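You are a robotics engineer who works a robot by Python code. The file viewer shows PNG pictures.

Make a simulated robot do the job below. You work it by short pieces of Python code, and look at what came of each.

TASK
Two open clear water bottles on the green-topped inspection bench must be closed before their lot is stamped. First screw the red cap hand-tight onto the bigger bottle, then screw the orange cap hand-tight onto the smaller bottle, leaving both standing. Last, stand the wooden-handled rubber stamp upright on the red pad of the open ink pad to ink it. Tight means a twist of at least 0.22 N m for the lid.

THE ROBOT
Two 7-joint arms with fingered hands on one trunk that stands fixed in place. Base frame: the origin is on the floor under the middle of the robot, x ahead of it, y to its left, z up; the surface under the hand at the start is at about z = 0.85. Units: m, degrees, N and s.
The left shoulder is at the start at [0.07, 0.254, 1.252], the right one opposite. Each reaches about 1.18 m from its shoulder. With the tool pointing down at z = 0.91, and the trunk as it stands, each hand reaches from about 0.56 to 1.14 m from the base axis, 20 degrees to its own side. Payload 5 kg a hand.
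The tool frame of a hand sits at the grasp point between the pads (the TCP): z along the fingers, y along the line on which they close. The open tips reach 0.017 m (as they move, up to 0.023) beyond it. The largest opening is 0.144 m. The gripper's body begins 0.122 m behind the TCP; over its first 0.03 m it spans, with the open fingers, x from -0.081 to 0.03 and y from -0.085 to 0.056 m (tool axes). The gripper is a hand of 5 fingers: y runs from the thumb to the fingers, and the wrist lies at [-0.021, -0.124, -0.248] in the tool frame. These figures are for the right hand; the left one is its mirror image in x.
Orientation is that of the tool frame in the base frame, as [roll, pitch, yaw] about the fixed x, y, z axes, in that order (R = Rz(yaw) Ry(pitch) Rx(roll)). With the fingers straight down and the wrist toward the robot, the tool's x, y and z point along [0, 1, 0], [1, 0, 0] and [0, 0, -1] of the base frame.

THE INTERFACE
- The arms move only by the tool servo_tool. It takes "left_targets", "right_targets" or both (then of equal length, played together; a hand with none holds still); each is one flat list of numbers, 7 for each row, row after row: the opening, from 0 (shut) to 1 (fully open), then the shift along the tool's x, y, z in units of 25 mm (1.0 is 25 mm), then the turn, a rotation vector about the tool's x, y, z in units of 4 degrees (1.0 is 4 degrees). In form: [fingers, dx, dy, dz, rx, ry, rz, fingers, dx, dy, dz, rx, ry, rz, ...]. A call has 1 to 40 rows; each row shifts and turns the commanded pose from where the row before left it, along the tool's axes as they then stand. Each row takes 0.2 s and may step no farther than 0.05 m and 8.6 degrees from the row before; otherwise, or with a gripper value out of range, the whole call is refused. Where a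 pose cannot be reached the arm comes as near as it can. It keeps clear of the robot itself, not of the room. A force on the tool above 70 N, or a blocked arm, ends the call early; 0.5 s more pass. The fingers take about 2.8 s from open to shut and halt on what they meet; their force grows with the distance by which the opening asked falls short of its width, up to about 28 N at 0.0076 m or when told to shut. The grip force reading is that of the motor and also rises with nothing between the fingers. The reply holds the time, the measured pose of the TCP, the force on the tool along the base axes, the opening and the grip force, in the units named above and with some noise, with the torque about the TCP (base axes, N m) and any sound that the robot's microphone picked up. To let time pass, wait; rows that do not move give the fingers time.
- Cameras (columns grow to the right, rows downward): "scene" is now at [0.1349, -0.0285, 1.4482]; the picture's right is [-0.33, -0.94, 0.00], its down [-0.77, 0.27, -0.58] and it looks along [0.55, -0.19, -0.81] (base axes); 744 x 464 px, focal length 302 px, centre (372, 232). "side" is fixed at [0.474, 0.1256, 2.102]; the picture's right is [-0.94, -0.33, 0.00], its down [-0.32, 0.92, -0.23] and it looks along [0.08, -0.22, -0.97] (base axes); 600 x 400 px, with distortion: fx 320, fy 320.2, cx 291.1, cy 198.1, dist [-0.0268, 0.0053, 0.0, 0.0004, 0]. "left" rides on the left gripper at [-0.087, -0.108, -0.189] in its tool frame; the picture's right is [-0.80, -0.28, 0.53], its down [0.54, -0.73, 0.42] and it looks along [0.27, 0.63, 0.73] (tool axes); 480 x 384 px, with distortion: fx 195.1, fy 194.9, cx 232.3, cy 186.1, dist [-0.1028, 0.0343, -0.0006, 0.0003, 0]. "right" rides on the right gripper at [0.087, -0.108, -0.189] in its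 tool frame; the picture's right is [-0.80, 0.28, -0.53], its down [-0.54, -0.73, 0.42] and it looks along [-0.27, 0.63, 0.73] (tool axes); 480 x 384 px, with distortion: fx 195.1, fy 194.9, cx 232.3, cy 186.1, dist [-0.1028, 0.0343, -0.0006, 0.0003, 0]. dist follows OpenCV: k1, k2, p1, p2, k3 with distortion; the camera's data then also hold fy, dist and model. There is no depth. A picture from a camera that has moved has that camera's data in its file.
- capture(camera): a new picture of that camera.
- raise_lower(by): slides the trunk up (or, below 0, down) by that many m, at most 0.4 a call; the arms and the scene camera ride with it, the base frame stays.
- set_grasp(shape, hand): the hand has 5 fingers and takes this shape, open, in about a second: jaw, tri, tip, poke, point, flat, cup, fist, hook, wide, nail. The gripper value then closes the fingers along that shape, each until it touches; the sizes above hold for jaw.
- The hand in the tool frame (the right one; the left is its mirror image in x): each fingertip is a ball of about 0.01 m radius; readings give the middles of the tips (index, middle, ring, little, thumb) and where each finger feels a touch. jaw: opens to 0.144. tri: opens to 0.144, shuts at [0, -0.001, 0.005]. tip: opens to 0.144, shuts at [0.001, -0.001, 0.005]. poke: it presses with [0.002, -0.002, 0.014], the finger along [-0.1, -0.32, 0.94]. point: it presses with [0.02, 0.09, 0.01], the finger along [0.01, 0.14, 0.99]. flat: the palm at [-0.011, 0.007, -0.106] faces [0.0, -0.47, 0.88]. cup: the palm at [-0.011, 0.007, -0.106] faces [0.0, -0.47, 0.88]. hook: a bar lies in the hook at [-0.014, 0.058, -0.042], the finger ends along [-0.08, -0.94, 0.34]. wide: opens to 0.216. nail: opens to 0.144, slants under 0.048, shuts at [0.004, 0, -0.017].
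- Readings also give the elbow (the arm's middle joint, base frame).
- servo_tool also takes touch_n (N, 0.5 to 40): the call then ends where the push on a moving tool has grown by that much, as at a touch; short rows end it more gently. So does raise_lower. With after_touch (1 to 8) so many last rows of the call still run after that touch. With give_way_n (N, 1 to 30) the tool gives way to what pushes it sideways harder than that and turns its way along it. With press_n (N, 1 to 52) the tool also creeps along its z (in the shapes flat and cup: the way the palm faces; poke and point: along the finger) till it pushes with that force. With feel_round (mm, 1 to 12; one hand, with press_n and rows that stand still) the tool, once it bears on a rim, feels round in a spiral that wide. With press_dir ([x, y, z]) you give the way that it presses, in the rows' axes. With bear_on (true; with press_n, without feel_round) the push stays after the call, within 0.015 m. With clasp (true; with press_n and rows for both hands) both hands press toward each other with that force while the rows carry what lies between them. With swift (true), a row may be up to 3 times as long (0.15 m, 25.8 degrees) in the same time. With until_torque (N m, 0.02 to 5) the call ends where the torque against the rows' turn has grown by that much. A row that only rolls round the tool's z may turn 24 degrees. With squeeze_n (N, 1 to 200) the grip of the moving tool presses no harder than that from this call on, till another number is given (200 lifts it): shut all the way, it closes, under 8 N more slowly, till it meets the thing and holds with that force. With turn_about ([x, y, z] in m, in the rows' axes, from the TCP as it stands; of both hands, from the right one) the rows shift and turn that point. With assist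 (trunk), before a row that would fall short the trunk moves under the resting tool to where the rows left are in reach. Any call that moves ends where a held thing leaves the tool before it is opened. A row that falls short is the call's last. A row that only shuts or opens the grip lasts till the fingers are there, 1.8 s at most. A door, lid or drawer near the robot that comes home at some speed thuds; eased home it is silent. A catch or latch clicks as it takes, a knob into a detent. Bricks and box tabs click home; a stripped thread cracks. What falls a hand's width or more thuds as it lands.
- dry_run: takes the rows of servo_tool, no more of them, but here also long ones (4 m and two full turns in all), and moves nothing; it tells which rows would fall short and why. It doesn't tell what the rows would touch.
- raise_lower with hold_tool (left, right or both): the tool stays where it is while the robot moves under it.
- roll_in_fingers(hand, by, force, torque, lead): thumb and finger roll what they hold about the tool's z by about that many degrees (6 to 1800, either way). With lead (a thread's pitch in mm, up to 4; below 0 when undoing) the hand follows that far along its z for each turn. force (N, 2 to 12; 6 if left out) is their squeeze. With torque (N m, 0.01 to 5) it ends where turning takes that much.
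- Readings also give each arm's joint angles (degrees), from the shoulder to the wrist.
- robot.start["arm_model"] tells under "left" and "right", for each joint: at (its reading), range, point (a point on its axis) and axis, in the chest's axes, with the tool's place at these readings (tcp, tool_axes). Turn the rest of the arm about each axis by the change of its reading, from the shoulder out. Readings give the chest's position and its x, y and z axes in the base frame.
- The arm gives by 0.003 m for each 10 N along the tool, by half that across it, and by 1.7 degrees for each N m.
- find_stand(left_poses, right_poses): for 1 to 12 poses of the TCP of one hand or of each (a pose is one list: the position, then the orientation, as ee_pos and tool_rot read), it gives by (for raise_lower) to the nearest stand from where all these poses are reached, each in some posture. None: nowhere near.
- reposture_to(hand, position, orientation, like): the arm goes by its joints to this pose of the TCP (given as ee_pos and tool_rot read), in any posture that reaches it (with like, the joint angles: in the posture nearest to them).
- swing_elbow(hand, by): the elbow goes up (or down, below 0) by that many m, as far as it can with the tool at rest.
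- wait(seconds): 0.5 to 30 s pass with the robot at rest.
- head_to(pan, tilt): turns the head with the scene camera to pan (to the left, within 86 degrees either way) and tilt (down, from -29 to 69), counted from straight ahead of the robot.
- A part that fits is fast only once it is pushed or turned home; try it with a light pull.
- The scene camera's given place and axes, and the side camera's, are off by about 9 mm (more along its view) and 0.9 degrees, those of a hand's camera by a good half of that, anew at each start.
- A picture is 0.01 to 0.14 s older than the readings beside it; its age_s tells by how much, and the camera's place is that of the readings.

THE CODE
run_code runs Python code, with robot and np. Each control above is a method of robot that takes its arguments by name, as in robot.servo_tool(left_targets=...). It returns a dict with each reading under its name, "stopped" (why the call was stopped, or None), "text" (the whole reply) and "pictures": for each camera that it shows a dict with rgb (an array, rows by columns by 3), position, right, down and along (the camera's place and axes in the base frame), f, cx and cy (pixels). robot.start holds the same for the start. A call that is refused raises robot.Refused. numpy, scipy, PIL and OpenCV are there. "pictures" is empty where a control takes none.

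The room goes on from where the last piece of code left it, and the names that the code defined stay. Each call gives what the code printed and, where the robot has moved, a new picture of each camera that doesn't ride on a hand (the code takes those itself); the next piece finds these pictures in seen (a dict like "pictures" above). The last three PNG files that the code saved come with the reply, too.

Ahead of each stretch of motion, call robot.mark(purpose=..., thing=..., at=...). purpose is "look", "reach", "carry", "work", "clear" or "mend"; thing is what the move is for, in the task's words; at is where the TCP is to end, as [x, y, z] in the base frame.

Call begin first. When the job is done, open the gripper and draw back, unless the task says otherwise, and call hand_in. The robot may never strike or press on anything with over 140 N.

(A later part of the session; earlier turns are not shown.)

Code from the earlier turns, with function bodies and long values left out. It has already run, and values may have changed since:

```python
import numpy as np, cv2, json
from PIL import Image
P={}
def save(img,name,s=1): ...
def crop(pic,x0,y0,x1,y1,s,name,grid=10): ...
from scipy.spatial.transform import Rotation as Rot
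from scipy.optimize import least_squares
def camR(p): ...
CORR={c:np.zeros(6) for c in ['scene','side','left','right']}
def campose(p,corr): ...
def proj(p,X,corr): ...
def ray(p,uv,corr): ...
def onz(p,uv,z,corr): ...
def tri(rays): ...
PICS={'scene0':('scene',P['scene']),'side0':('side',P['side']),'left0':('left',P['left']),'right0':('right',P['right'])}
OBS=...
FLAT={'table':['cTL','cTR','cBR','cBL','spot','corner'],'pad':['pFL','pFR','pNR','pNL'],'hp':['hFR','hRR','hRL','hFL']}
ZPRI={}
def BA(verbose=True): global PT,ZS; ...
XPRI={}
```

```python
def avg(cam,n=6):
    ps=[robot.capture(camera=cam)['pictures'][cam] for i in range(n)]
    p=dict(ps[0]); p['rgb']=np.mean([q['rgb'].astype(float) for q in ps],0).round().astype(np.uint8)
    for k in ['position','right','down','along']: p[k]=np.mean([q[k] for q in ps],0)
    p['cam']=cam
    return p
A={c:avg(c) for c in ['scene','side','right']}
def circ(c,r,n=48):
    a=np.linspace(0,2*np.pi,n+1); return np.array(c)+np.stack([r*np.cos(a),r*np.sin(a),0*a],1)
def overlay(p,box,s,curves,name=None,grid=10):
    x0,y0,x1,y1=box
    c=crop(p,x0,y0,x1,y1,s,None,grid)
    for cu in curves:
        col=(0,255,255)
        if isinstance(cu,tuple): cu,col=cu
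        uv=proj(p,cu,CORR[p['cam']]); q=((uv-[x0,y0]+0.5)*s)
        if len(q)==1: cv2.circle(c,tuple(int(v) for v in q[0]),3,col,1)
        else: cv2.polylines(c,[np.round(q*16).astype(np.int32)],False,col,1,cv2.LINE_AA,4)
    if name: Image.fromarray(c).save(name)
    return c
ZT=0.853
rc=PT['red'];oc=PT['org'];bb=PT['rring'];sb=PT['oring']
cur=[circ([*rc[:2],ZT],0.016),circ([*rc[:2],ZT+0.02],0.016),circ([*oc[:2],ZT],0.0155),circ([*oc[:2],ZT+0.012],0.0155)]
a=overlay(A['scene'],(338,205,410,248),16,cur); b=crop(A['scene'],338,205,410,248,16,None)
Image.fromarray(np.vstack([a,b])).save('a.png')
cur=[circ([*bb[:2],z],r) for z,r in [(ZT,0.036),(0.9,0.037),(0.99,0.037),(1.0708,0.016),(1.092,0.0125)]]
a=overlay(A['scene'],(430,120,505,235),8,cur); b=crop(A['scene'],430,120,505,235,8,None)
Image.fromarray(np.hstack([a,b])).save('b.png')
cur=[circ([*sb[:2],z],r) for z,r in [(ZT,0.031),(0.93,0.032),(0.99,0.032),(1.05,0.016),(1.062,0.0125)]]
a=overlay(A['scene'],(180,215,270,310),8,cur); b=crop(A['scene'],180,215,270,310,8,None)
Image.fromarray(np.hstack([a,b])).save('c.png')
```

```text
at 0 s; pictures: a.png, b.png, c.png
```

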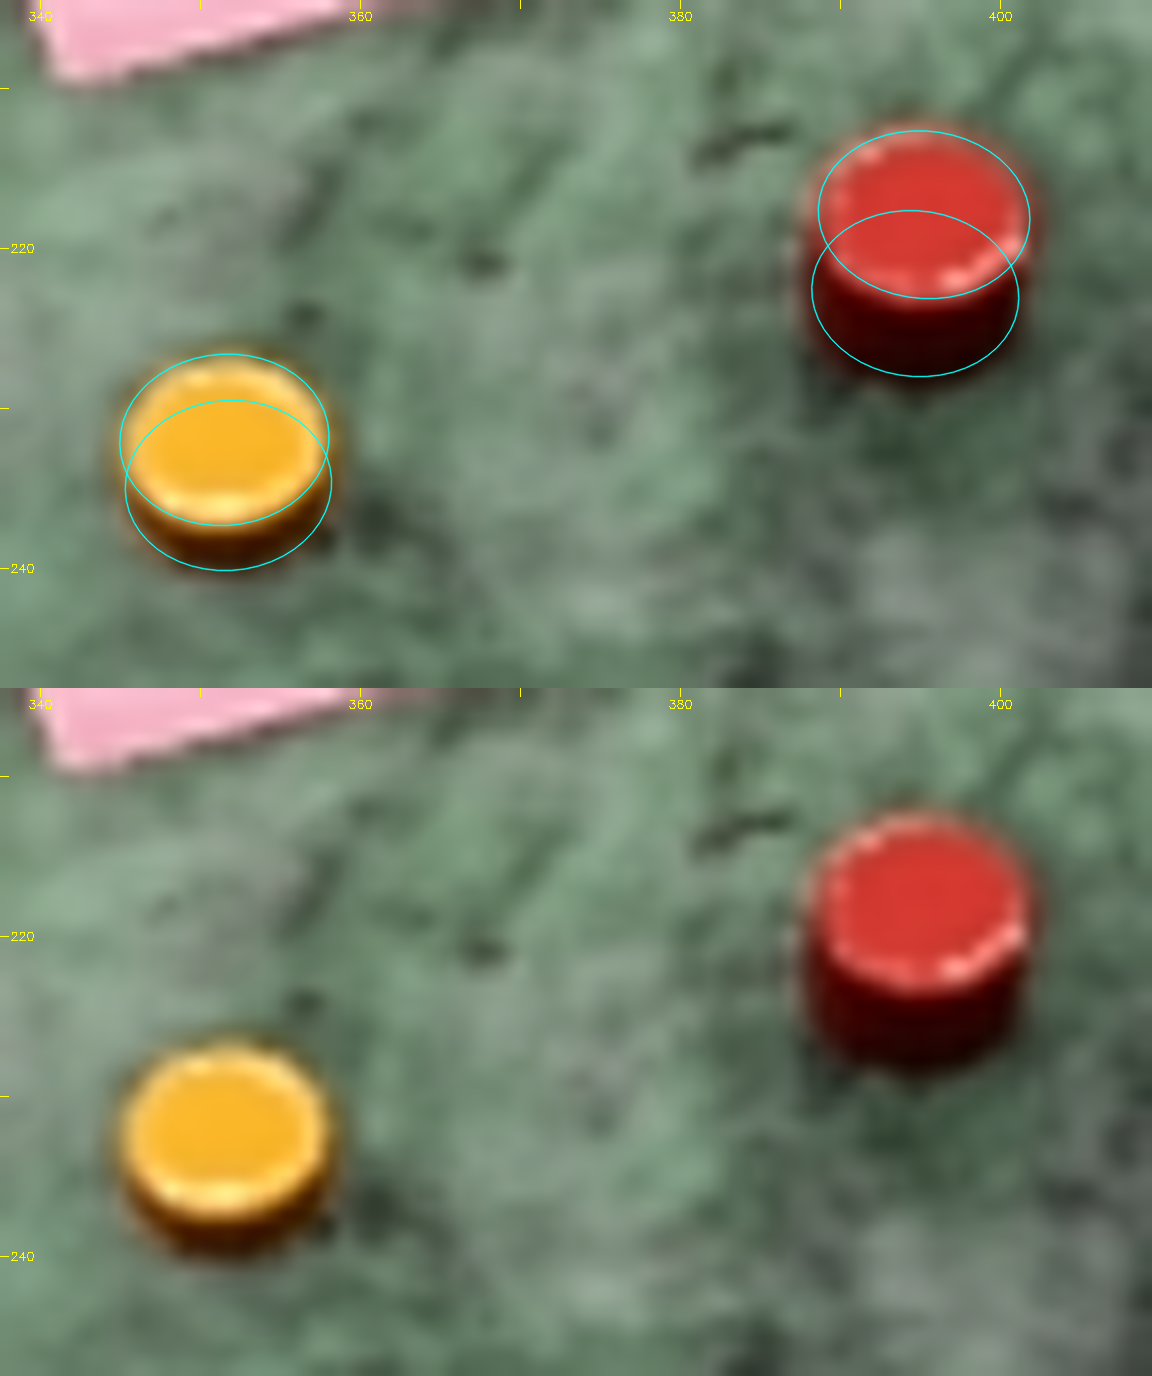

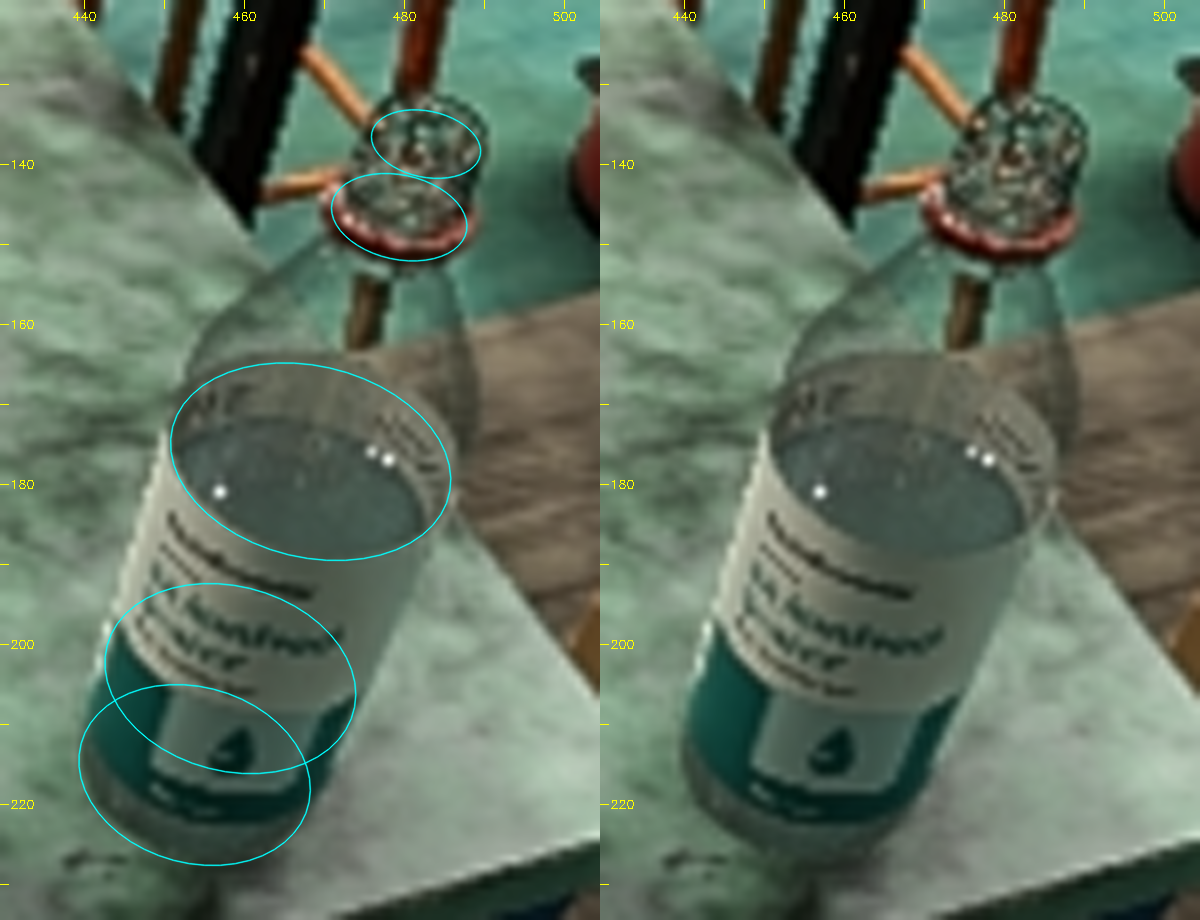

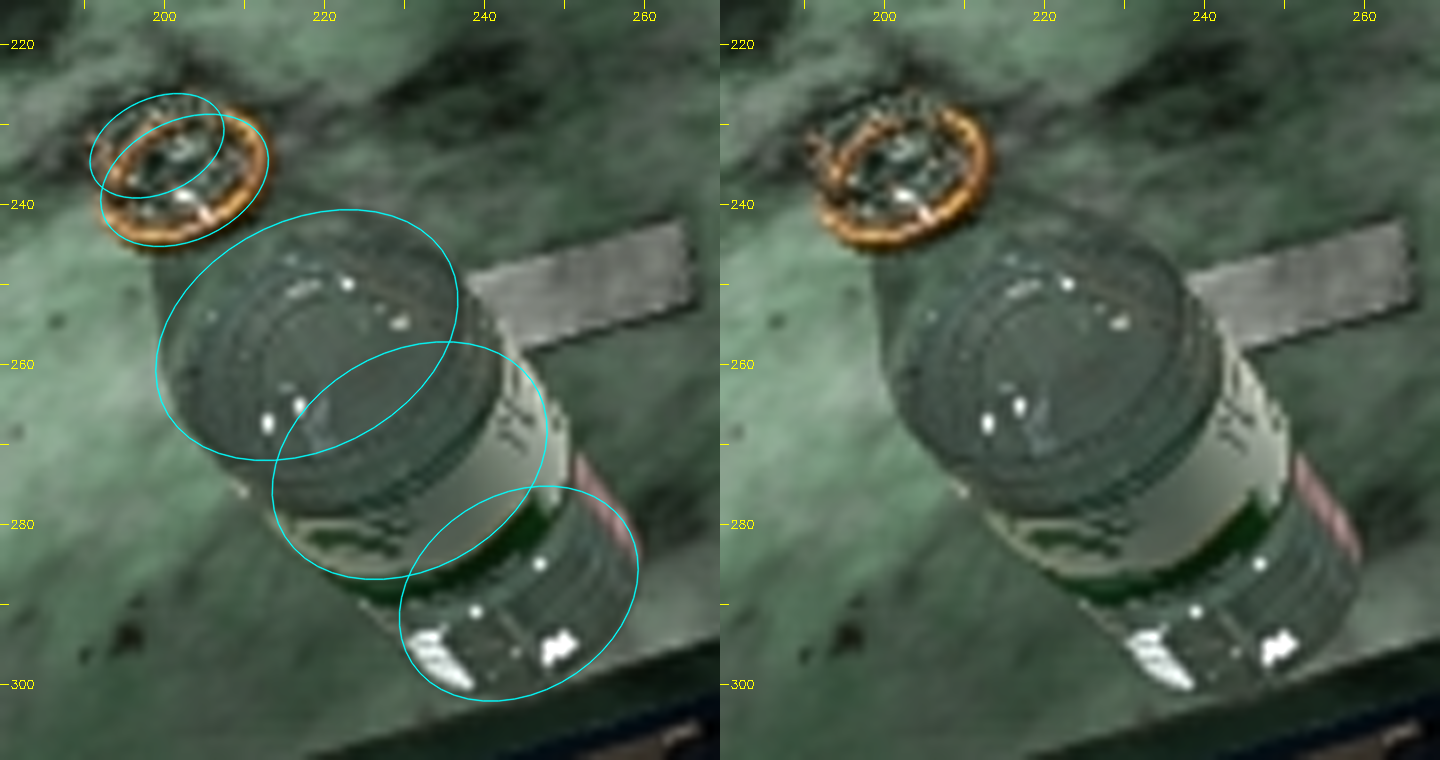

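```python
AM=robot.start['arm_model']
CH0=np.array(robot.start['chest position']); CAX=np.array(robot.start['chest axes']).T
def rod(a,t):
    K=np.array([[0,-a[2],a[1]],[a[2],0,-a[0]],[-a[1],a[0],0]]); return np.eye(3)+np.sin(t)*K+(1-np.cos(t))*K@K
MOD={}
for h in AM:
    m=AM[h]; ax=np.array(m['axis']); ax/=np.linalg.norm(ax,axis=1)[:,None]
    MOD[h]=dict(at=np.array(m['at']),rng=np.array(m['range']),pt=np.array(m['point']),ax=ax,tcp=np.array(m['tcp']),R=np.array(m['tool_axes']).T)
def fk(h,q,dz=0,full=False):
    m=MOD[h]; R=CAX.copy(); t=CH0+[0,0,dz]; pts=[];axs=[]
    for i in range(7):
        pts.append(R@m['pt'][i]+t); axs.append(R@m['ax'][i])
        Ri=rod(m['ax'][i],np.radians(q[i]-m['at'][i]))
        t=t+R@(m['pt'][i]-Ri@m['pt'][i]); R=R@Ri
    p=R@m['tcp']+t; Rt=R@m['R']
    return (p,Rt,np.array(pts),np.array(axs)) if full else (p,Rt)
def eul(R): return Rot.from_matrix(R).as_euler('xyz',degrees=True)
def RE(e): return Rot.from_euler('xyz',e,degrees=True).as_matrix()
for h in MOD:
    p,R,pts,axs=fk(h,robot.start[h+'_joint angles'],full=True); print(h,p.round(4),eul(R).round(1)); print(pts.round(3)); print('tool frame',((pts[4:]-p)@R).round(3),(axs[6]@R).round(3))
def ik(h,p,R,q0,dz=0,it=60,center=0.0):
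    m=MOD[h]; q=np.array(q0,float); lo,hi=m['rng'].T; mid=(lo+hi)/2; half=(hi-lo)/2
    for k in range(it):
        pc,Rc,pts,axs=fk(h,q,dz,True)
        e=np.concatenate([p-pc,0.3*Rot.from_matrix(R@Rc.T).as_rotvec()])
        if np.linalg.norm(e)<2e-4 and (center==0 or k>it//2): break
        J=np.vstack([np.cross(axs,pc-pts).T,0.3*axs.T])
        w=np.ones(7)
        for rep in range(2):
            Jw=J*w; Ji=Jw.T@np.linalg.inv(Jw@Jw.T+1e-4*np.eye(6)); dq=w*(Ji@e)
            if center and k<it//2:
                g=-center*((q-mid)/half)**5; dq+=w*((np.eye(7)-Ji@Jw)@g)
            bad=((q<=lo+1e-6)&(dq<0))|((q>=hi-1e-6)&(dq>0))
            if not bad.any(): break
            w[bad]=0
        n=np.abs(dq).max()
        if n>0.3: dq*=0.3/n
        q=np.clip(q+np.degrees(dq),lo,hi)
    pc,Rc=fk(h,q,dz)
    return q,np.linalg.norm(np.concatenate([p-pc,0.3*Rot.from_matrix(R@Rc.T).as_rotvec()]))
def down(yaw):  # yaw: heading of the tool's y (thumb->fingers) in the base frame
    return RE([180,0,90+yaw])
print(down(0).round(2))
# chest front
for uv in [(398,270),(400,235),(405,315),(388,300)]:
    print(uv,[onz(P['side'],uv,z,CORR['side']).round(3) for z in (1.15,1.3)])
# neighbouring table
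for uv in [(474,54),(617,194),(693,165)]:
    print(uv,[onz(P['scene'],uv,z,CORR['scene']).round(3) for z in (0.75,0.85)])
for uv in [(207,15),(372,62)]:
    print(uv,[onz(P['side'],uv,z,CORR['side']).round(3) for z in (0.75,0.85)])
print('pole',onz(P['scene'],(392.5,70),ZT,CORR['scene']), 'rail',onz(P['scene'],(387,74),ZT,CORR['scene']),onz(P['scene'],(250,97),ZT,CORR['scene']))
print('machine',[onz(P['scene'],uv,ZT,CORR['scene']).round(3) for uv in [(180,214),(47,247)]])
```

```text
left [0.7993 0.21   1.2635] [179.8  -0.   90.1]
[[0.07  0.172 1.253]
 [0.07  0.254 1.253]
 [0.193 0.312 1.22 ]
 [0.496 0.432 1.17 ]
 [0.575 0.376 1.276]
 [0.674 0.231 1.511]
 [0.707 0.231 1.467]]
tool frame [[ 0.167 -0.224 -0.013]
 [ 0.021 -0.124 -0.248]
 [ 0.021 -0.091 -0.204]] [ 0.    -0.602 -0.799]
right [ 0.6747 -0.4775  1.3107] [179.7  -0.   90. ]
[[ 0.07  -0.171  1.253]
 [ 0.07  -0.253  1.253]
 [ 0.143 -0.371  1.231]
 [ 0.335 -0.638  1.208]
 [ 0.419 -0.612  1.321]
 [ 0.549 -0.499  1.558]
 [ 0.582 -0.499  1.515]]
tool frame [[-0.134 -0.256 -0.011]
 [-0.021 -0.124 -0.248]
 [-0.021 -0.091 -0.204]] [-0.     0.602  0.799]
[[ 0.  1.  0.]
 [ 1. -0. -0.]
 [ 0.  0. -1.]]
(398, 270) [array([0.183, 0.015, 1.15 ]), array([0.229, 0.033, 1.3  ])]
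(400, 235) [array([ 0.205, -0.085,  1.15 ]), array([ 0.248, -0.051,  1.3  ])]
(405, 315) [array([0.131, 0.128, 1.15 ]), array([0.185, 0.128, 1.3  ])]
(388, 300) [array([0.188, 0.105, 1.15 ]), array([0.233, 0.109, 1.3  ])]
(474, 54) [array([ 1.426, -0.996,  0.75 ]), array([ 1.241, -0.858,  0.85 ])]
(617, 194) [array([ 0.484, -0.963,  0.75 ]), array([ 0.433, -0.83 ,  0.85 ])]
(693, 165) [array([ 0.506, -1.307,  0.75 ]), array([ 0.453, -1.125,  0.85 ])]
(207, 15) [array([ 1.296, -0.917,  0.75 ]), array([ 1.235, -0.839,  0.85 ])]
(372, 62) [array([ 0.437, -0.936,  0.75 ]), array([ 0.44 , -0.857,  0.85 ])]
pole [ 1.22158901 -0.48900761  0.853     ] rail [ 1.20043374 -0.45840346  0.853     ] [1.20658418 0.05217977 0.853     ]
machine [array([0.73 , 0.273, 0.853]), array([0.725, 0.564, 0.853])]
at 0 s; pictures: none, as the robot has not moved
```

```python
QR0=np.array(robot.start['right_joint angles']);QL0=np.array(robot.start['left_joint angles'])
def margin(h,q):
    lo,hi=MOD[h]['rng'].T; return np.min(np.minimum(q-lo,hi-q))
def path_ik(h,q,p1,R1,dz0=0,dz1=None,n=12,center=0.3):
    if dz1 is None: dz1=dz0
    p0,R0=fk(h,q,dz0); rv=Rot.from_matrix(R1@R0.T).as_rotvec(); worst=0
    for s in np.linspace(0,1,n+1)[1:]:
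        q,e=ik(h,p0+(p1-p0)*s,Rot.from_rotvec(rv*s).as_matrix()@R0,q,dz0+(dz1-dz0)*s,it=24,center=center); worst=max(worst,e)
    return q,e,worst
def yawrange(h,p,dz,y0):
    q,e,w=path_ik(h,QR0 if h=='right' else QL0,np.array(p),down(y0),0,dz)
    if e>0.002: return None
    out=[]
    for sg in(-1,1):
        qq=q.copy();y=y0
        while abs(y-y0)<360:
            q2,e=ik(h,np.array(p),down(y+10*sg),qq,dz,it=24,center=0.3)
            if e>0.002 or np.abs(q2-qq).max()>45: break
            qq=q2;y+=10*sg
        out.append(y)
    return out,q.round()
for dz in (0,0.1,0.2,0.3,0.4):
    print('dz',dz)
    for h,y0 in(('right',30),('left',-40)):
        for n,p in dict(big=[0.504,-0.378,1.095],small=[0.472,0.139,1.065],red=[0.532,-0.229,0.87],org=[0.532,-0.118,0.87]).items():
            print('  ',h,n,yawrange(h,p,dz,y0))
```

```text
dz 0
   right big ([-10, 230], array([ 76.,  94., -62., 136.,  92., -63.,  14.]))
   right small ([-100, 270], array([106.,  16., -94., 131.,  65., -78.,  91.]))
   right red ([-80, 250], array([ 53.,  71., -71., 138.,  46., -58.,  42.]))
   right org ([-70, 260], array([ 60.,  55., -79., 138.,  39., -70.,  55.]))
   left big ([-160, 10], array([105., -10., -90.,  97.,  69., -72.,  73.]))
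   left small None
   left red ([-260, 70], array([ 74.,   9., -93., 112.,  39., -75.,  68.]))
   left org ([-270, 80], array([ 71.,  24., -91., 123.,  39., -74.,  63.]))
dz 0.1
   right big ([10, 230], array([ 62.,  96., -65., 137.,  80., -50.,  16.]))
   right small ([-80, 280], array([ 93.,  15., -98., 131.,  50., -82.,  91.]))
   right red ([-80, 260], array([ 40.,  68., -70., 131.,  34., -52.,  43.]))
   right org ([-70, 270], array([ 45.,  53., -76., 131.,  27., -64.,  51.]))
   left big ([-160, 10], array([ 92., -10., -93.,  98.,  56., -74.,  74.]))
   left small None
   left red ([-260, 70], array([ 59.,  10., -91., 107.,  28., -73.,  61.]))
   left org ([-260, 70], array([ 57.,  24., -88., 118.,  27., -72.,  56.]))
dz 0.2
   right big ([-20, 230], array([ 49.,  93., -68., 135.,  65., -40.,  21.]))
   right small ([-50, 280], array([ 76.,  16., -99., 128.,  34., -85.,  85.]))
   right red ([-110, 260], array([ 30.,  62., -69., 122.,  25., -45.,  43.]))
   right org ([-100, 270], array([ 34.,  50., -74., 122.,  19., -57.,  49.]))
   left big ([-160, 10], array([ 78., -10., -94.,  97.,  43., -76.,  71.]))
   left small ([-280, -40], array([ 56.,  63., -78., 144.,  40., -63.,  45.]))
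   left red ([-250, 50], array([ 46.,  10., -87.,  99.,  18., -68.,  53.]))
   left org ([-260, 70], array([ 44.,  23., -84., 110.,  18., -65.,  50.]))
dz 0.3
   right big ([-100, 240], array([ 37.,  88., -69., 130.,  50., -33.,  28.]))
   right small ([-60, 280], array([ 56.,  19., -94., 122.,  20., -84.,  74.]))
   right red ([-140, 260], array([ 23.,  56., -68., 111.,  18., -38.,  42.]))
   right org ([-120, 270], array([ 26.,  45., -72., 111.,  12., -49.,  46.]))
   left big ([-160, 10], array([ 63.,  -9., -93.,  92.,  30., -75.,  65.]))
   left small ([-290, 60], array([ 42.,  60., -77., 136.,  29., -57.,  43.]))
   left red ([-180, 80], array([ 36.,   8., -84.,  88.,  10., -59.,  48.]))
   left org ([-250, 90], array([ 34.,  21., -81.,  99.,  12., -56.,  45.]))
dz 0.4
   right big ([-110, 250], array([ 27.,  81., -68., 122.,  37., -28.,  33.]))
   right small ([-60, 270], array([ 39.,  19., -87., 114.,   8., -77.,  63.]))
   right red ([-190, 250], array([ 18.,  49., -68.,  97.,  13., -30.,  40.]))
   right org ([-170, 250], array([ 20.,  39., -70.,  97.,   7., -39.,  45.]))
   left big ([-150, 10], array([ 49.,  -8., -90.,  85.,  18., -70.,  57.]))
   left small ([-290, 100], array([ 31.,  56., -76., 127.,  20., -50.,  41.]))
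   left red ([-150, 50], array([ 29.,   4., -81.,  74.,   5., -47.,  45.]))
   left org ([-230, 120], array([ 28.,  17., -79.,  85.,   7., -46.,  42.]))
at 0 s; pictures: none, as the robot has not moved
```

```python
def side(h,psi,phi=0):
    a,b=np.radians([psi,phi]); z=np.array([np.cos(a)*np.cos(b),np.sin(a)*np.cos(b),-np.sin(b)])
    y=np.array([-np.sin(a),np.cos(a),0])*(1 if h=='left' else -1); return np.array([np.cross(y,z),y,z]).T
print(side('left',-90).round(2))
for dz in (0.0,0.1,0.2,0.3):
    print('dz',dz)
    for n,p,psis in [('big',[0.504,-0.378,0.96],(-70,-85,-100,-115)),('small',[0.472,0.139,0.96],(-70,-90,-110,-130))]:
        for psi in psis:
            q,e,w=path_ik('left',QL0,np.array(p),side('left',psi),0,dz)
            pts=fk('left',q,dz,True)[2]
            print('  ',n,psi,'e %.3f w %.3f'%(e,w),q.round(),'m %.0f'%margin('left',q),'elbow',pts[3].round(2),'wrist',pts[5].round(2))
    for n,p,ys in [('stamp',[1.059,-0.021,0.914],(0,20,40)),('pad',[1.065,-0.439,0.93],(-38,-18,2))]:
        for y in ys:
            q,e,w=path_ik('right',QR0,np.array(p),down(y),0,dz)
            print('  ',n,y,'e %.3f'%e,q.round())
```

```text
[[ 0.  1.  0.]
 [ 0.  0. -1.]
 [-1.  0. -0.]]
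dz 0.0
   big -70 e 0.000 w 0.000 [ -5. -11. -56. 108. -51. -29. 126.] m 12 elbow [0.05 0.14 0.8 ] wrist [ 0.3  -0.19  0.94]
   big -85 e 0.000 w 0.000 [  4.  -4. -54. 109. -15. -25. 104.] m 19 elbow [0.12 0.19 0.79] wrist [ 0.36 -0.14  0.94]
   big -100 e 0.000 w 0.000 [ 17.   3. -58. 106.  17. -22.  91.] m 26 elbow [0.23 0.25 0.81] wrist [ 0.42 -0.11  0.94]
   big -115 e 0.000 w 0.000 [ 38.  11. -72.  99.  57. -11.  73.] m 34 elbow [0.36 0.31 0.89] wrist [ 0.5  -0.1   0.94]
   small -70 e 0.000 w 0.000 [-34.  41.  -7. 139.  21.  -5.  98.] m 5 elbow [-0.1   0.56  0.94] wrist [0.27 0.33 0.94]
   small -90 e 0.000 w 0.000 [ -2.  74. -42. 131.  51.  19.  87.] m 13 elbow [0.09 0.7  1.1 ] wrist [0.35 0.39 0.94]
   small -110 e 0.000 w 0.000 [-12.  33.   1. 120. 115. -58.  17.] m 24 elbow [0.02 0.51 0.86] wrist [0.44 0.41 0.94]
   small -130 e 0.000 w 0.000 [  2.  33.  -6. 109. 121. -78.  15.] m 35 elbow [0.12 0.5  0.86] wrist [0.54 0.41 0.94]
   stamp 0 e 0.000 [ 81.  -2. -74.  24.  53. -55.  32.]
   stamp 20 e 0.000 [ 81.  -3. -68.  17.  66. -51.  -1.]
   stamp 40 e 0.027 [ 83.  -8. -62.   2.  82. -54. -39.]
   pad -38 e 0.000 [ 82.  19. -72.  23.  46. -62.  48.]
   pad -18 e 0.000 [ 80.  24. -68.  29.  55. -56.  26.]
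   pad 2 e 0.000 [ 81.  21. -62.  18.  69. -53.  -9.]
dz 0.1
   big -70 e 0.000 w 0.000 [-18. -19. -42.  97. -54.  -6. 118.] m 4 elbow [-0.04  0.08  0.93] wrist [ 0.3  -0.19  0.94]
   big -85 e 0.000 w 0.000 [ -1.  -5. -50.  98. -12. -11.  98.] m 18 elbow [0.08 0.19 0.89] wrist [ 0.36 -0.14  0.94]
   big -100 e 0.000 w 0.000 [ 16.   5. -61.  96.  22.  -9.  84.] m 28 elbow [0.21 0.27 0.91] wrist [ 0.42 -0.11  0.94]
   big -115 e 0.000 w 0.000 [ 46.  12. -91.  89.  66.  10.  71.] m 35 elbow [0.41 0.31 1.03] wrist [ 0.5  -0.1   0.94]
   small -70 e 0.000 w 0.000 [-32.  40. -14. 127.  21.   7.  93.] m 17 elbow [-0.09  0.55  1.02] wrist [0.27 0.33 0.94]
   small -90 e 0.000 w 0.000 [  7.  68. -58. 119.  45.  27.  87.] m 25 elbow [0.11 0.68 1.16] wrist [0.35 0.39 0.94]
   small -110 e 0.000 w 0.000 [-13.  27.  -1. 109. 115. -64.   4.] m 35 elbow [0.01 0.47 0.94] wrist [0.44 0.41 0.94]
   small -130 e 0.000 w 0.000 [  1.  31. -10.  98. 120. -80.   3.] m 35 elbow [0.11 0.49 0.95] wrist [0.54 0.41 0.94]
   stamp 0 e 0.009 [ 76. -11. -73.   5.  55. -44.  24.]
   stamp 20 e 0.019 [ 76.  -8. -71.   6.  73. -42.  -9.]
   stamp 40 e 0.049 [ 76.  -8. -62.   2.  83. -48. -42.]
   pad -38 e 0.008 [ 78.  10. -71.   6.  46. -50.  44.]
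   pad -18 e 0.000 [ 77.  15. -64.   9.  56. -45.  16.]
   pad 2 e 0.016 [ 77.  15. -62.   5.  76. -44. -19.]
dz 0.2
   big -70 e 0.000 w 0.000 [-18. -22. -34.  84. -21.   9.  83.] m 1 elbow [-0.04  0.06  1.04] wrist [ 0.3  -0.19  0.94]
   big -85 e 0.000 w 0.000 [ -3.  -6. -48.  85.  -6.   2.  90.] m 17 elbow [0.07 0.18 0.99] wrist [ 0.36 -0.14  0.94]
   big -100 e 0.000 w 0.000 [ 18.   5. -67.  82.  29.   5.  80.] m 28 elbow [0.23 0.27 1.01] wrist [ 0.42 -0.11  0.94]
   big -115 e 0.000 w 0.000 [  47.    7. -100.   75.   56.   23.   84.] m 30 elbow [0.41 0.28 1.13] wrist [ 0.5  -0.1   0.94]
   small -70 e 0.000 w 0.000 [-27.  39. -23. 113.  21.  18.  90.] m 31 elbow [-0.07  0.54  1.11] wrist [0.27 0.33 0.94]
   small -90 e 0.000 w 0.000 [ 12.  62. -69. 106.  41.  35.  88.] m 38 elbow [0.14 0.65 1.21] wrist [0.35 0.39 0.94]
   small -110 e 0.000 w 0.000 [-12.  22.  -2.  96. 114. -69.  -7.] m 45 elbow [0.01 0.43 1.02] wrist [0.44 0.41 0.94]
   small -130 e 0.000 w 0.000 [  2.  28. -14.  85. 119. -83.  -9.] m 32 elbow [0.12 0.46 1.04] wrist [0.54 0.41 0.94]
   stamp 0 e 0.046 [ 70. -12. -80.   2.  57. -36.  26.]
   stamp 20 e 0.063 [ 69. -10. -73.   2.  76. -35. -12.]
   stamp 40 e 0.089 [ 69.  -8. -63.   3.  84. -42. -44.]
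   pad -38 e 0.037 [ 71.   8. -74.   2.  47. -43.  47.]
   pad -18 e 0.037 [ 71.  11. -73.   2.  66. -36.  15.]
   pad 2 e 0.054 [ 67.  23. -71.  24.  75. -37.  -4.]
dz 0.3
   big -70 e 0.000 w 0.000 [-11. -19. -35.  67.   0.  22.  68.] m 4 elbow [0.02 0.08 1.12] wrist [ 0.3  -0.19  0.94]
   big -85 e 0.000 w 0.000 [  1.  -7. -49.  68.   3.  16.  83.] m 16 elbow [0.1  0.17 1.09] wrist [ 0.36 -0.14  0.94]
   big -100 e 0.000 w 0.000 [ 22.   3. -76.  65.  32.  21.  82.] m 26 elbow [0.25 0.24 1.12] wrist [ 0.42 -0.11  0.94]
   big -115 e 0.000 w 0.000 [  41.    1. -102.   56.   40.   33.   97.] m 24 elbow [0.37 0.23 1.19] wrist [ 0.5  -0.1   0.94]
   small -70 e 0.000 w 0.000 [-20.  37. -31.  97.  22.  30.  89.] m 46 elbow [-0.04  0.52  1.18] wrist [0.27 0.33 0.94]
   small -90 e 0.000 w 0.000 [ 15.  53. -76.  90.  37.  44.  90.] m 54 elbow [0.16 0.61 1.26] wrist [0.35 0.39 0.94]
   small -110 e 0.000 w 0.000 [ -8.  18.  -2.  80. 114. -75. -19.] m 40 elbow [0.04 0.4  1.11] wrist [0.44 0.41 0.94]
   small -130 e 0.000 w 0.000 [  6.  24. -17.  68. 117. -87. -21.] m 28 elbow [0.15 0.43 1.13] wrist [0.54 0.41 0.94]
   stamp 0 e 0.105 [  64.   -1. -106.   22.   61.  -32.   51.]
   stamp 20 e 0.132 [ 60.  -9. -85.   3.  87. -28. -13.]
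   stamp 40 e 0.155 [ 61.  -9. -65.   2.  90. -36. -50.]
   pad -38 e 0.072 [ 64.  11. -88.   7.  54. -37.  57.]
   pad -18 e 0.088 [ 63.  13. -91.   6.  81. -28.  22.]
   pad 2 e 0.120 [ 61.  13. -71.   4.  93. -31. -25.]
at 0 s; pictures: none, as the robot has not moved
```

```python
from scipy.interpolate import CubicSpline, PchipInterpolator
S=robot.start
def pose(h,s=None):
    s=s or S; return np.array(s[h+'_ee_pos']),RE(s[h+'_tool_rot'])
def rows_from(p,R,poses):
    out=[]
    for p1,R1,g in poses:
        d=R.T@(p1-p); w=Rot.from_matrix(R.T@R1).as_rotvec(degrees=True)
        out+= [float(np.clip(g,0,1)),*(d/0.025).tolist(),*(w/4).tolist()]; p,R=p1,R1
    return out
def curve(wps,N=400):
    """wps: list of (p,R,g); smooth curve through them"""
    ps=np.array([w[0] for w in wps],float); gs=np.array([w[2] for w in wps],float)
    rs=Rot.from_matrix(np.array([w[1] for w in wps]))
    d=[max(np.linalg.norm(ps[i+1]-ps[i])/0.05,np.degrees((rs[i+1]*rs[i].inv()).magnitude())/8.6,1e-3) for i in range(len(ps)-1)]
    t=np.r_[0,np.cumsum(d)]; u=np.linspace(0,t[-1],N)
    qs=rs.as_quat()
    for i in range(1,len(qs)):
        if qs[i]@qs[i-1]<0: qs[i]*=-1
    Pp=PchipInterpolator(t,ps)(u); Q=PchipInterpolator(t,qs)(u); G=PchipInterpolator(t,gs)(u)
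    return Pp,Rot.from_quat(Q),G
def sample(wps,n=None,vmax=0.04,wmax=7.5,ease=True):
    Pp,Rs,G=curve(wps)
    ds=np.maximum(np.linalg.norm(np.diff(Pp,axis=0),axis=1)/vmax,np.degrees((Rs[1:]*Rs[:-1].inv()).magnitude())/wmax)+1e-9
    s=np.r_[0,np.cumsum(ds)]
    def prof(n):
        k=np.arange(n)+0.5
        v=np.minimum(1,np.minimum(k/2.0,(n-k)/3.0)) if ease else np.ones(n); return v
    if n is None:
        n=1
        while prof(n).sum()<s[-1]: n+=1
    v=prof(n); ss=np.cumsum(v)/v.sum()*s[-1]; idx=np.interp(ss,s,np.arange(len(s)))
    out=[]
    for x in idx:
        i=min(int(x),len(s)-2); f=x-i
        R=Rot.from_rotvec((Rs[i+1]*Rs[i].inv()).as_rotvec()*f)*Rs[i]
        out.append((Pp[i]*(1-f)+Pp[i+1]*f,R.as_matrix(),G[i]*(1-f)+G[i+1]*f))
    return out
def V(*a): return np.array(a,float)
def dry(**kw):
    a={h+'_targets':rows_from(*pose(h),v) for h,v in kw.items()}
    r=robot.dry_run(**a); print(r['text']); return r
pl=[(V(0.532,-0.229,1.05),down(-10),0.4),(V(0.532,-0.229,0.875),down(-10),0.4),(V(0.532,-0.229,1.14),down(-10),0.4),(V(0.504,-0.378,1.14),down(0),0.4)]
pl+=[(V(0.504,-0.378,1.10),down(y),0.4) for y in range(0,-241,-15)]
r=dry(left=pl); print(r.keys())
pr=[(V(0.53,-0.52,1.0),side('right',90),1),(V(0.504,-0.50,0.96),side('right',90),1),(V(0.504,-0.378,0.96),side('right',90),1)]
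r=dry(right=pr)
```

```text
left hand would fall short: row 17, 18, 19, 20, 21 (row 17: joint 2 at its end (1 is at the shoulder); short by 0.002 m and 12.0 degrees; no clear posture reaches the last pose from here; it does with the tool turned by [-26.0, -15.0, 0.0] degrees about the base axes; with assist the robot looks for a place from which the rows are in reach)
left fingertips at the last pose, as now bent (base frame): [[0.471, -0.303, 1.096], [0.449, -0.315, 1.095], [0.429, -0.326, 1.101], [0.411, -0.339, 1.127], [0.545, -0.45, 1.098]]
dict_keys(['stopped', 'text', 'left hand would fall short', 'left fingertips at the last pose, as now bent (base frame)', 'pictures'])
every row is in reach
right fingertips at the last pose, as now bent (base frame): [[0.583, -0.372, 0.97], [0.584, -0.371, 0.945], [0.585, -0.377, 0.922], [0.582, -0.403, 0.9], [0.419, -0.374, 0.961]]
at 0 s; pictures: scene, side
```

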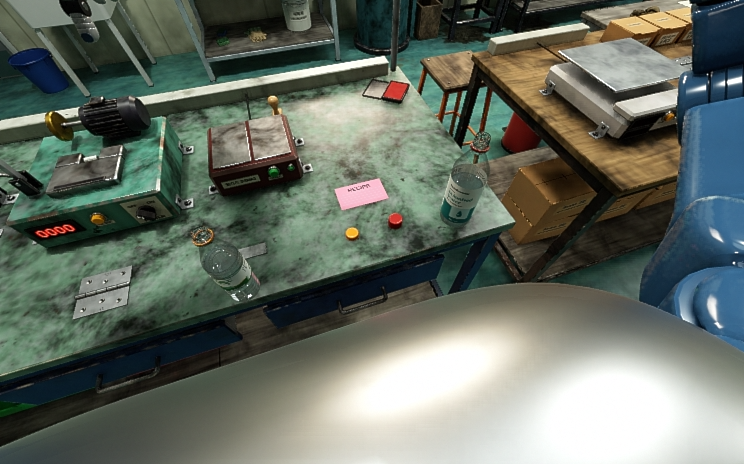

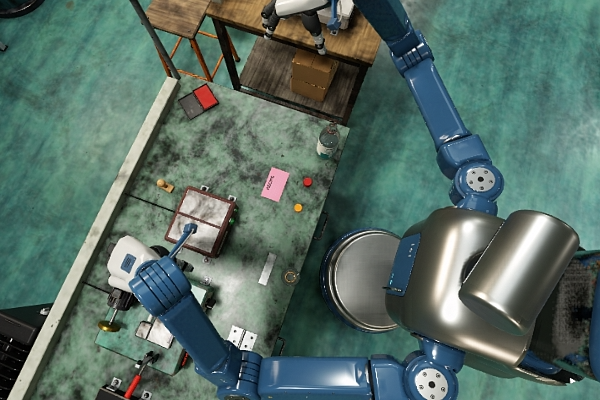

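```python
def segdist(a,b,c,d):
    s=np.linspace(0,1,40)[:,None]; A_=a+(b-a)*s; B_=c+(d-c)*s
    return np.min(np.linalg.norm(A_[:,None]-B_[None],axis=2))
BIG=V(0.5043,-0.378,1.093); SML=V(0.4718,0.1388,1.061)
def clear(h,q,dz):
    p,R,pts,_=fk(h,q,dz,True); out=[]
    for B in (BIG,SML):
        out.append(min(segdist(pts[i],pts[j],V(B[0],B[1],0.853),B) for i,j in((1,3),(3,5))))
    return np.array(out)
def selfmotion(h,q,p,R,dz):
    res=[q]
    for sg in (1,-1):
        qq=q.copy(); prev=None
        for k in range(60):
            pc,Rc,pts,axs=fk(h,qq,dz,True); J=np.vstack([np.cross(axs,pc-pts).T,axs.T]); n=np.linalg.svd(J)[2][-1]
            if prev is None: n*=sg
            elif n@prev<0: n=-n
            prev=n; q2=qq+n*6
            if margin(h,q2)<0: break
            qq,e=ik(h,p,R,q2,dz,it=10); res=res+[qq] if sg>0 else [qq]+res
    return res
for dz in (0,0.15,0.25,0.35):
  for h,n,p,R in [('left','red -10',V(0.532,-0.229,0.875),down(-10)),('left','big -160',V(0.504,-0.378,1.09),down(-150)),('right','org 0',V(0.532,-0.118,0.87),down(0)),('right','org 90',V(0.532,-0.118,0.87),down(90))]:
    q,e,w=path_ik(h,QL0 if h=='left' else QR0,p,R,0,dz)
    sm=selfmotion(h,q,p,R,dz)
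    print(dz,h,n,'e%.3f'%e,q.round(),'elbow',fk(h,q,dz,True)[2][3].round(2),clear(h,q,dz).round(2))
    print('      ',[(fk(h,x,dz,True)[2][3].round(2).tolist(),round(float(clear(h,x,dz)[1 if h=='left' else 0]),2)) for x in sm[::max(1,len(sm)//6)]])
```

```text
0 left red -10 e0.000 [  84.    0. -102.  110.   44.  -89.  104.] elbow [0.53 0.22 1.2 ] [0.21 0.12]
       [([0.18, 0.05, 0.85], 0.27), ([0.29, 0.14, 0.86], 0.17), ([0.4, 0.2, 0.92], 0.07), ([0.48, 0.23, 1.03], 0.01), ([0.53, 0.23, 1.17], 0.1), ([0.53, 0.18, 1.32], 0.21), ([0.47, 0.1, 1.45], 0.29)]
0 left big -160 e0.000 [ 90. -18. -77.  61. 118. -88. -69.] elbow [0.5  0.07 1.26] [0.27 0.2 ]
       [([0.47, 0.06, 1.41], 0.33), ([0.48, 0.07, 1.39], 0.31), ([0.49, 0.08, 1.36], 0.29), ([0.5, 0.08, 1.33], 0.26), ([0.5, 0.08, 1.3], 0.24), ([0.5, 0.08, 1.27], 0.21), ([0.5, 0.07, 1.24], 0.19), ([0.5, 0.06, 1.21], 0.17), ([0.49, 0.05, 1.19], 0.15)]
0 right org 0 e0.000 [ 70.  47. -92. 139.  32. -91.  92.] elbow [ 0.39 -0.57  1.14] [0.11 0.29]
       [([0.1, -0.08, 0.82], 0.26), ([0.16, -0.29, 0.79], 0.25), ([0.25, -0.46, 0.87], 0.19), ([0.34, -0.55, 1.01], 0.14), ([0.4, -0.57, 1.15], 0.11), ([0.45, -0.53, 1.31], 0.15)]
0 right org 90 e0.000 [ 57.  54. -69. 122.  89. -61. -31.] elbow [ 0.33 -0.61  1.1 ] [0.03 0.39]
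       [([0.25, -0.37, 0.84], 0.11), ([0.27, -0.5, 0.91], 0.07), ([0.31, -0.58, 1.02], 0.04), ([0.33, -0.62, 1.11], 0.04), ([0.36, -0.62, 1.2], 0.06), ([0.38, -0.6, 1.3], 0.08), ([0.41, -0.55, 1.38], 0.11)]
0.15 left red -10 e0.000 [ 58.   3. -96. 101.  20. -90.  91.] elbow [0.46 0.24 1.15] [0.21 0.08]
       [([0.08, 0.05, 0.98], 0.3), ([0.19, 0.15, 0.96], 0.23), ([0.31, 0.22, 1.0], 0.13), ([0.42, 0.25, 1.09], 0.07), ([0.5, 0.23, 1.21], 0.13), ([0.53, 0.17, 1.34], 0.22), ([0.5, 0.07, 1.46], 0.3)]
0.15 left big -160 e0.000 [ 77. -18. -81.  61. 109. -84. -73.] elbow [0.5  0.08 1.31] [0.28 0.26]
       [([0.45, 0.04, 1.22], 0.19), ([0.47, 0.06, 1.26], 0.21), ([0.49, 0.08, 1.3], 0.24), ([0.5, 0.08, 1.34], 0.29), ([0.51, 0.08, 1.39], 0.33), ([0.5, 0.07, 1.43], 0.37), ([0.49, 0.06, 1.47], 0.4)]
0.15 right org 0 e0.000 [ 42.  45. -81. 128.  11. -84.  82.] elbow [ 0.31 -0.56  1.14] [0.15 0.29]
       [([0.0, -0.09, 0.97], 0.26), ([0.04, -0.28, 0.94], 0.26), ([0.14, -0.45, 0.98], 0.23), ([0.24, -0.54, 1.07], 0.18), ([0.34, -0.56, 1.17], 0.14), ([0.42, -0.54, 1.28], 0.14), ([0.49, -0.46, 1.4], 0.19)]
0.15 right org 90 e0.000 [ 43.  50. -69. 112.  80. -55. -40.] elbow [ 0.3  -0.59  1.17] [0.06 0.39]
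       [([0.46, -0.5, 1.45], 0.13), ([0.44, -0.54, 1.41], 0.12), ([0.38, -0.59, 1.31], 0.09), ([0.33, -0.6, 1.22], 0.06), ([0.27, -0.57, 1.11], 0.06), ([0.2, -0.47, 1.01], 0.09), ([0.16, -0.32, 0.95], 0.12)]
0.25 left red -10 e0.000 [ 41.   3. -89.  92.   5. -83.  81.] elbow [0.38 0.24 1.15] [0.21 0.12]
       [([0.07, 0.07, 1.07], 0.3), ([0.17, 0.17, 1.05], 0.23), ([0.29, 0.23, 1.09], 0.16), ([0.4, 0.24, 1.16], 0.12), ([0.48, 0.22, 1.27], 0.17), ([0.51, 0.14, 1.39], 0.25)]
0.25 left big -160 e0.000 [ 69. -18. -83.  57. 102. -82. -78.] elbow [0.48 0.07 1.35] [0.28 0.3 ]
       [([0.42, 0.04, 1.27], 0.24), ([0.45, 0.06, 1.3], 0.25), ([0.47, 0.07, 1.34], 0.29), ([0.49, 0.08, 1.38], 0.32), ([0.49, 0.07, 1.42], 0.36), ([0.5, 0.06, 1.46], 0.4), ([0.49, 0.05, 1.5], 0.44)]
0.25 right org 0 e0.000 [ 29.  42. -75. 118.   2. -76.  78.] elbow [ 0.26 -0.54  1.18] [0.18 0.29]
       [([-0.02, -0.09, 1.07], 0.26), ([0.0, -0.28, 1.04], 0.26), ([0.09, -0.44, 1.07], 0.24), ([0.21, -0.52, 1.14], 0.2), ([0.31, -0.55, 1.23], 0.17), ([0.41, -0.52, 1.33], 0.17), ([0.5, -0.43, 1.43], 0.2)]
0.25 right org 90 e0.000 [ 36.  46. -69. 103.  78. -50. -48.] elbow [ 0.29 -0.57  1.23] [0.08 0.39]
       [([0.15, -0.1, 1.07], 0.15), ([0.13, -0.29, 1.04], 0.13), ([0.19, -0.48, 1.11], 0.09), ([0.29, -0.57, 1.23], 0.08), ([0.38, -0.57, 1.34], 0.1), ([0.45, -0.51, 1.44], 0.12), ([0.48, -0.48, 1.47], 0.13)]
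0.35 left red -10 e0.000 [ 30.   1. -83.  80.  -6. -72.  76.] elbow [0.31 0.23 1.2 ] [0.21 0.18]
       [([0.06, 0.06, 1.17], 0.31), ([0.13, 0.14, 1.15], 0.27), ([0.22, 0.2, 1.16], 0.22), ([0.31, 0.23, 1.2], 0.18), ([0.39, 0.22, 1.26], 0.18), ([0.45, 0.19, 1.34], 0.22), ([0.48, 0.13, 1.42], 0.27)]
0.35 left big -160 e0.000 [ 61. -21. -84.  49.  96. -80. -86.] elbow [0.44 0.06 1.4 ] [0.28 0.35]
       [([0.47, 0.05, 1.49], 0.43), ([0.47, 0.05, 1.46], 0.41), ([0.46, 0.06, 1.44], 0.39), ([0.45, 0.06, 1.42], 0.37), ([0.44, 0.06, 1.4], 0.35), ([0.43, 0.05, 1.38], 0.33), ([0.42, 0.05, 1.36], 0.32)]
0.35 right org 0 e0.000 [ 20.  37. -70. 105.  -5. -66.  77.] elbow [ 0.21 -0.51  1.24] [0.21 0.29]
       [([-0.02, -0.09, 1.17], 0.26), ([-0.01, -0.26, 1.14], 0.26), ([0.07, -0.41, 1.16], 0.25), ([0.18, -0.5, 1.22], 0.22), ([0.29, -0.52, 1.29], 0.19), ([0.4, -0.49, 1.37], 0.19), ([0.49, -0.4, 1.45], 0.22)]
0.35 right org 90 e0.000 [ 30.  40. -68.  90.  78. -46. -59.] elbow [ 0.27 -0.53  1.28] [0.09 0.39]
       [([0.15, -0.1, 1.17], 0.15), ([0.12, -0.26, 1.14], 0.14), ([0.16, -0.42, 1.17], 0.11), ([0.25, -0.52, 1.26], 0.09), ([0.34, -0.54, 1.35], 0.1), ([0.42, -0.51, 1.43], 0.12), ([0.46, -0.48, 1.47], 0.13)]
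at 0 s; pictures: none, as the robot has not moved
```

```python
dz=0.32
for h,p,psis in [('right',V(0.504,-0.378,0.97),(45,60,75,90)),('right',V(0.47,-0.50,0.97),(75,)),('left',V(0.472,0.139,0.96),(-45,-60,-75,-90))]:
    for psi in psis:
        q,e,w=path_ik(h,QL0 if h=='left' else QR0,p,side(h,psi),0,dz)
        pts=fk(h,q,dz,True)[2]
        print(h,psi,'e %.3f w %.3f'%(e,w),q.round(),'m %.0f'%margin(h,q),'elbow',pts[3].round(2),'wrist',pts[5].round(2))
def PO(p,R): return [*map(float,p),*map(float,eul(R))]
r=robot.find_stand(left_poses=[PO(V(0.532,-0.229,0.875),down(-10)),PO(V(0.504,-0.378,1.10),down(0)),PO(V(0.504,-0.378,1.10),down(-150))],right_poses=[PO(V(0.504,-0.378,0.97),side('right',70))]); print(r['text'])
```

```text
right 45 e 0.253 w 0.253 [ 100.  107. -147.  128.  -24.  -15.  172.] m 0 elbow [-0.04 -0.71  1.52] wrist [ 0.27 -0.54  1.27]
right 60 e 0.000 w 0.000 [  6.  63. -74.  85.  67.  61.  78.] m 54 elbow [ 0.11 -0.65  1.33] wrist [ 0.27 -0.53  0.95]
right 75 e 0.236 w 0.236 [ 104.  104. -147.  116.  164.  -16.  -22.] m 0 elbow [-0.01 -0.71  1.52] wrist [ 0.31 -0.61  1.25]
right 90 e 0.234 w 0.234 [ 102.   97. -147.  112.  164.  -24.  -26.] m 0 elbow [ 0.04 -0.72  1.53] wrist [ 0.35 -0.62  1.25]
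right 75 e 0.210 w 0.210 [ 111.  120. -147.  106.  164.  -33.  -30.] m 0 elbow [-0.13 -0.67  1.47] wrist [ 0.22 -0.71  1.22]
left -45 e 0.000 w 0.000 [-33.   4.  -8.  97.   2.  27.  88.] m 27 elbow [-0.16  0.29  1.16] wrist [0.21 0.23 0.94]
left -60 e 0.000 w 0.000 [-27.  24. -20.  96.  13.  28.  89.] m 39 elbow [-0.1   0.43  1.17] wrist [0.24 0.29 0.94]
left -75 e 0.000 w 0.000 [-13.  41. -41.  92.  26.  34.  89.] m 52 elbow [0.01 0.55 1.21] wrist [0.29 0.35 0.94]
left -90 e 0.000 w 0.000 [ 15.  51. -77.  86.  36.  46.  90.] m 58 elbow [0.16 0.6  1.27] wrist [0.35 0.39 0.94]
code12:9: UserWarning: Gimbal lock detected. Setting third angle to zero since it is not possible to uniquely determine all angles.
  r=robot.find_stand(left_poses=[PO(V(0.532,-0.229,0.875),down(-10)),PO(V(0.504,-0.378,1.10),down(0)),PO(V(0.504,-0.378,1.10),down(-150))],right_poses=[PO(V(0.504,-0.378,0.97),side('right',70))]); print(r['text'])
by: 0.0
at 0 s; pictures: scene, side
```

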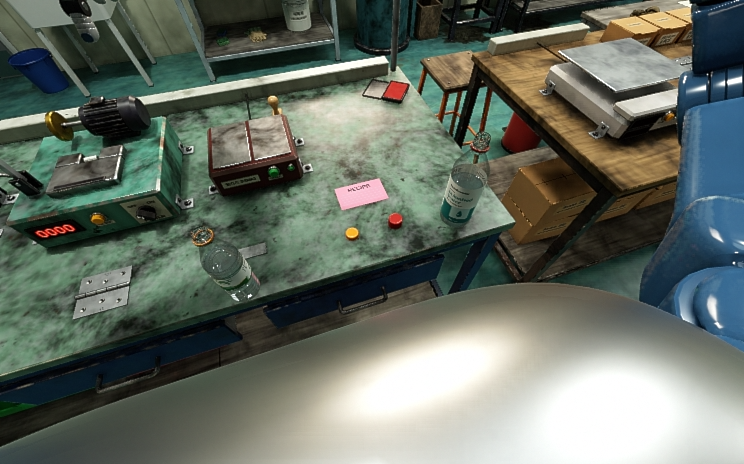

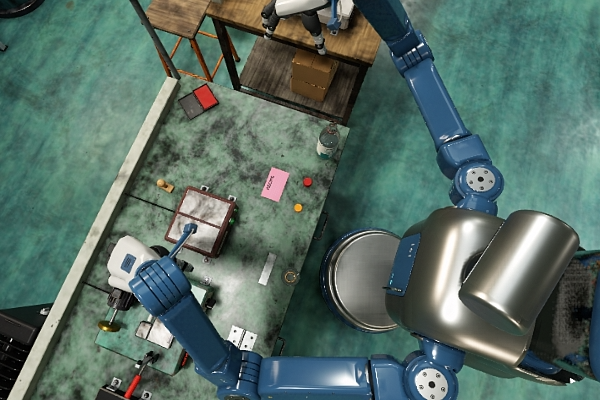

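```python
def show(r,hs=('left','right')):
    global S
    S=r
    print('t',r.get('time'),'stopped',r['stopped'])
    for h in hs:
        print(h,r[h+'_ee_pos'],r[h+'_tool_rot'],'F',r[h+'_ft_force'],'M',r[h+'_moment'],'w',r[h+'_gripper_width'],'gf',r[h+'_finger_force'])
        print('   q',r[h+'_joint angles'],'elbow',r[h+'_elbow'])
        print('   tips',r[h+'_fingertips'])
    known=('_ee_pos','_tool_rot','_ft_force','_moment','_gripper_width','_finger_force','_joint angles','_elbow','_fingertips','_shape')
    print({k:v for k,v in r.items() if k not in('text','pictures','time','stopped','chest axes','head pan, tilt','trunk travel left (down, up)') and not k.endswith(known)})
robot.mark(purpose='reach',thing='red cap',at=[0.532,-0.229,0.872])
r=robot.raise_lower(by=0.32,hold_tool='both'); show(r)
r=robot.set_grasp(shape='tri',hand='left'); show(r); print(r['text'])
```

```text
t 5.2 stopped None
left [0.8075, 0.2079, 1.2571] [-179.8, -0.1, 90.1] F [0.0, -0.2, -0.2] M [0.0, -0.01, 0.0] w 0.1435 gf 0.1
   q [45.7, 30.9, -34.7, 104.2, 30.1, -92.7, 36.9] elbow [0.3838, 0.4778, 1.3021]
   tips [[-0.0086, 0.0806, 0.0048], [0.0161, 0.0819, 0.0056], [0.0385, 0.0829, 0.0007], [0.06, 0.0801, -0.0257], [0.0006, -0.0832, 0.0031]]
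right [0.6834, -0.4801, 1.3049] [-179.9, -0.2, 90.1] F [-0.1, -0.4, 0.1] M [-0.03, -0.03, 0.0] w 0.1435 gf 0.1
   q [27.0, 68.5, -16.3, 115.6, 58.5, -76.8, 30.5] elbow [0.1808, -0.6851, 1.4255]
   tips [[0.0092, 0.0814, 0.0051], [-0.0153, 0.0823, 0.0063], [-0.0384, 0.0825, 0.0001], [-0.0611, 0.0806, -0.026], [-0.0002, -0.0825, 0.0029]]
{'chest position': [0.0075, -0.002, 1.5703]}
t 6.1 stopped None
left [0.8076, 0.2072, 1.2591] [-179.9, -0.2, 90.1] F [0.2, -0.3, -0.2] M [0.03, 0.03, 0.0] w 0.1421 gf 0.0
   q [45.7, 30.9, -34.7, 104.2, 30.0, -92.8, 37.0] elbow [0.3853, 0.4785, 1.3048]
   tips [[-0.012, 0.0805, 0.0046], [0.0123, 0.0826, 0.0061], [0.0363, -0.0107, -0.0735], [0.0519, -0.0133, -0.0826], [0.0006, -0.0832, 0.0031]]
right [0.6834, -0.4802, 1.3052] [-179.9, -0.2, 90.2] F [0.3, -0.1, 0.4] M [0.01, -0.05, -0.02] w 0.1435 gf 0.0
   q [27.1, 68.5, -16.3, 115.6, 58.5, -76.8, 30.5] elbow [0.1808, -0.6851, 1.4255]
   tips [[0.0092, 0.0814, 0.0051], [-0.0153, 0.0823, 0.0063], [-0.0384, 0.0825, 0.0001], [-0.0611, 0.0806, -0.026], [-0.0002, -0.0825, 0.0029]]
{'chest position': [0.0075, -0.002, 1.5703]}
time: 6.1
left_ee_pos: [0.8076, 0.2072, 1.2591]
left_tool_rot: [-179.9, -0.2, 90.1]
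left_ft_force: [0.2, -0.3, -0.2]
left_moment: [0.03, 0.03, 0.0]
left_gripper_width: 0.1421
left_finger_force: 0.0
left_shape: tri
left_fingertips: [[-0.012, 0.0805, 0.0046], [0.0123, 0.0826, 0.0061], [0.0363, -0.0107, -0.0735], [0.0519, -0.0133, -0.0826], [0.0006, -0.0832, 0.0031]]
left_joint angles: [45.7, 30.9, -34.7, 104.2, 30.0, -92.8, 37.0]
left_elbow: [0.3853, 0.4785, 1.3048]
right_ee_pos: [0.6834, -0.4802, 1.3052]
right_tool_rot: [-179.9, -0.2, 90.2]
right_ft_force: [0.3, -0.1, 0.4]
right_moment: [0.01, -0.05, -0.02]
right_gripper_width: 0.1435
right_finger_force: 0.0
right_shape: jaw
right_fingertips: [[0.0092, 0.0814, 0.0051], [-0.0153, 0.0823, 0.0063], [-0.0384, 0.0825, 0.0001], [-0.0611, 0.0806, -0.026], [-0.0002, -0.0825, 0.0029]]
right_joint angles: [27.1, 68.5, -16.3, 115.6, 58.5, -76.8, 30.5]
right_elbow: [0.1808, -0.6851, 1.4255]
trunk travel left (down, up): [-0.67, 0.27]
chest position: [0.0075, -0.002, 1.5703]
chest axes: [[1.0, 0.0, -0.0052], [0.0, 1.0, 0.0013], [0.0052, -0.0013, 1.0]]
head pan, tilt: [-19.3, 53.9]
at 6 s; pictures: scene, side
```

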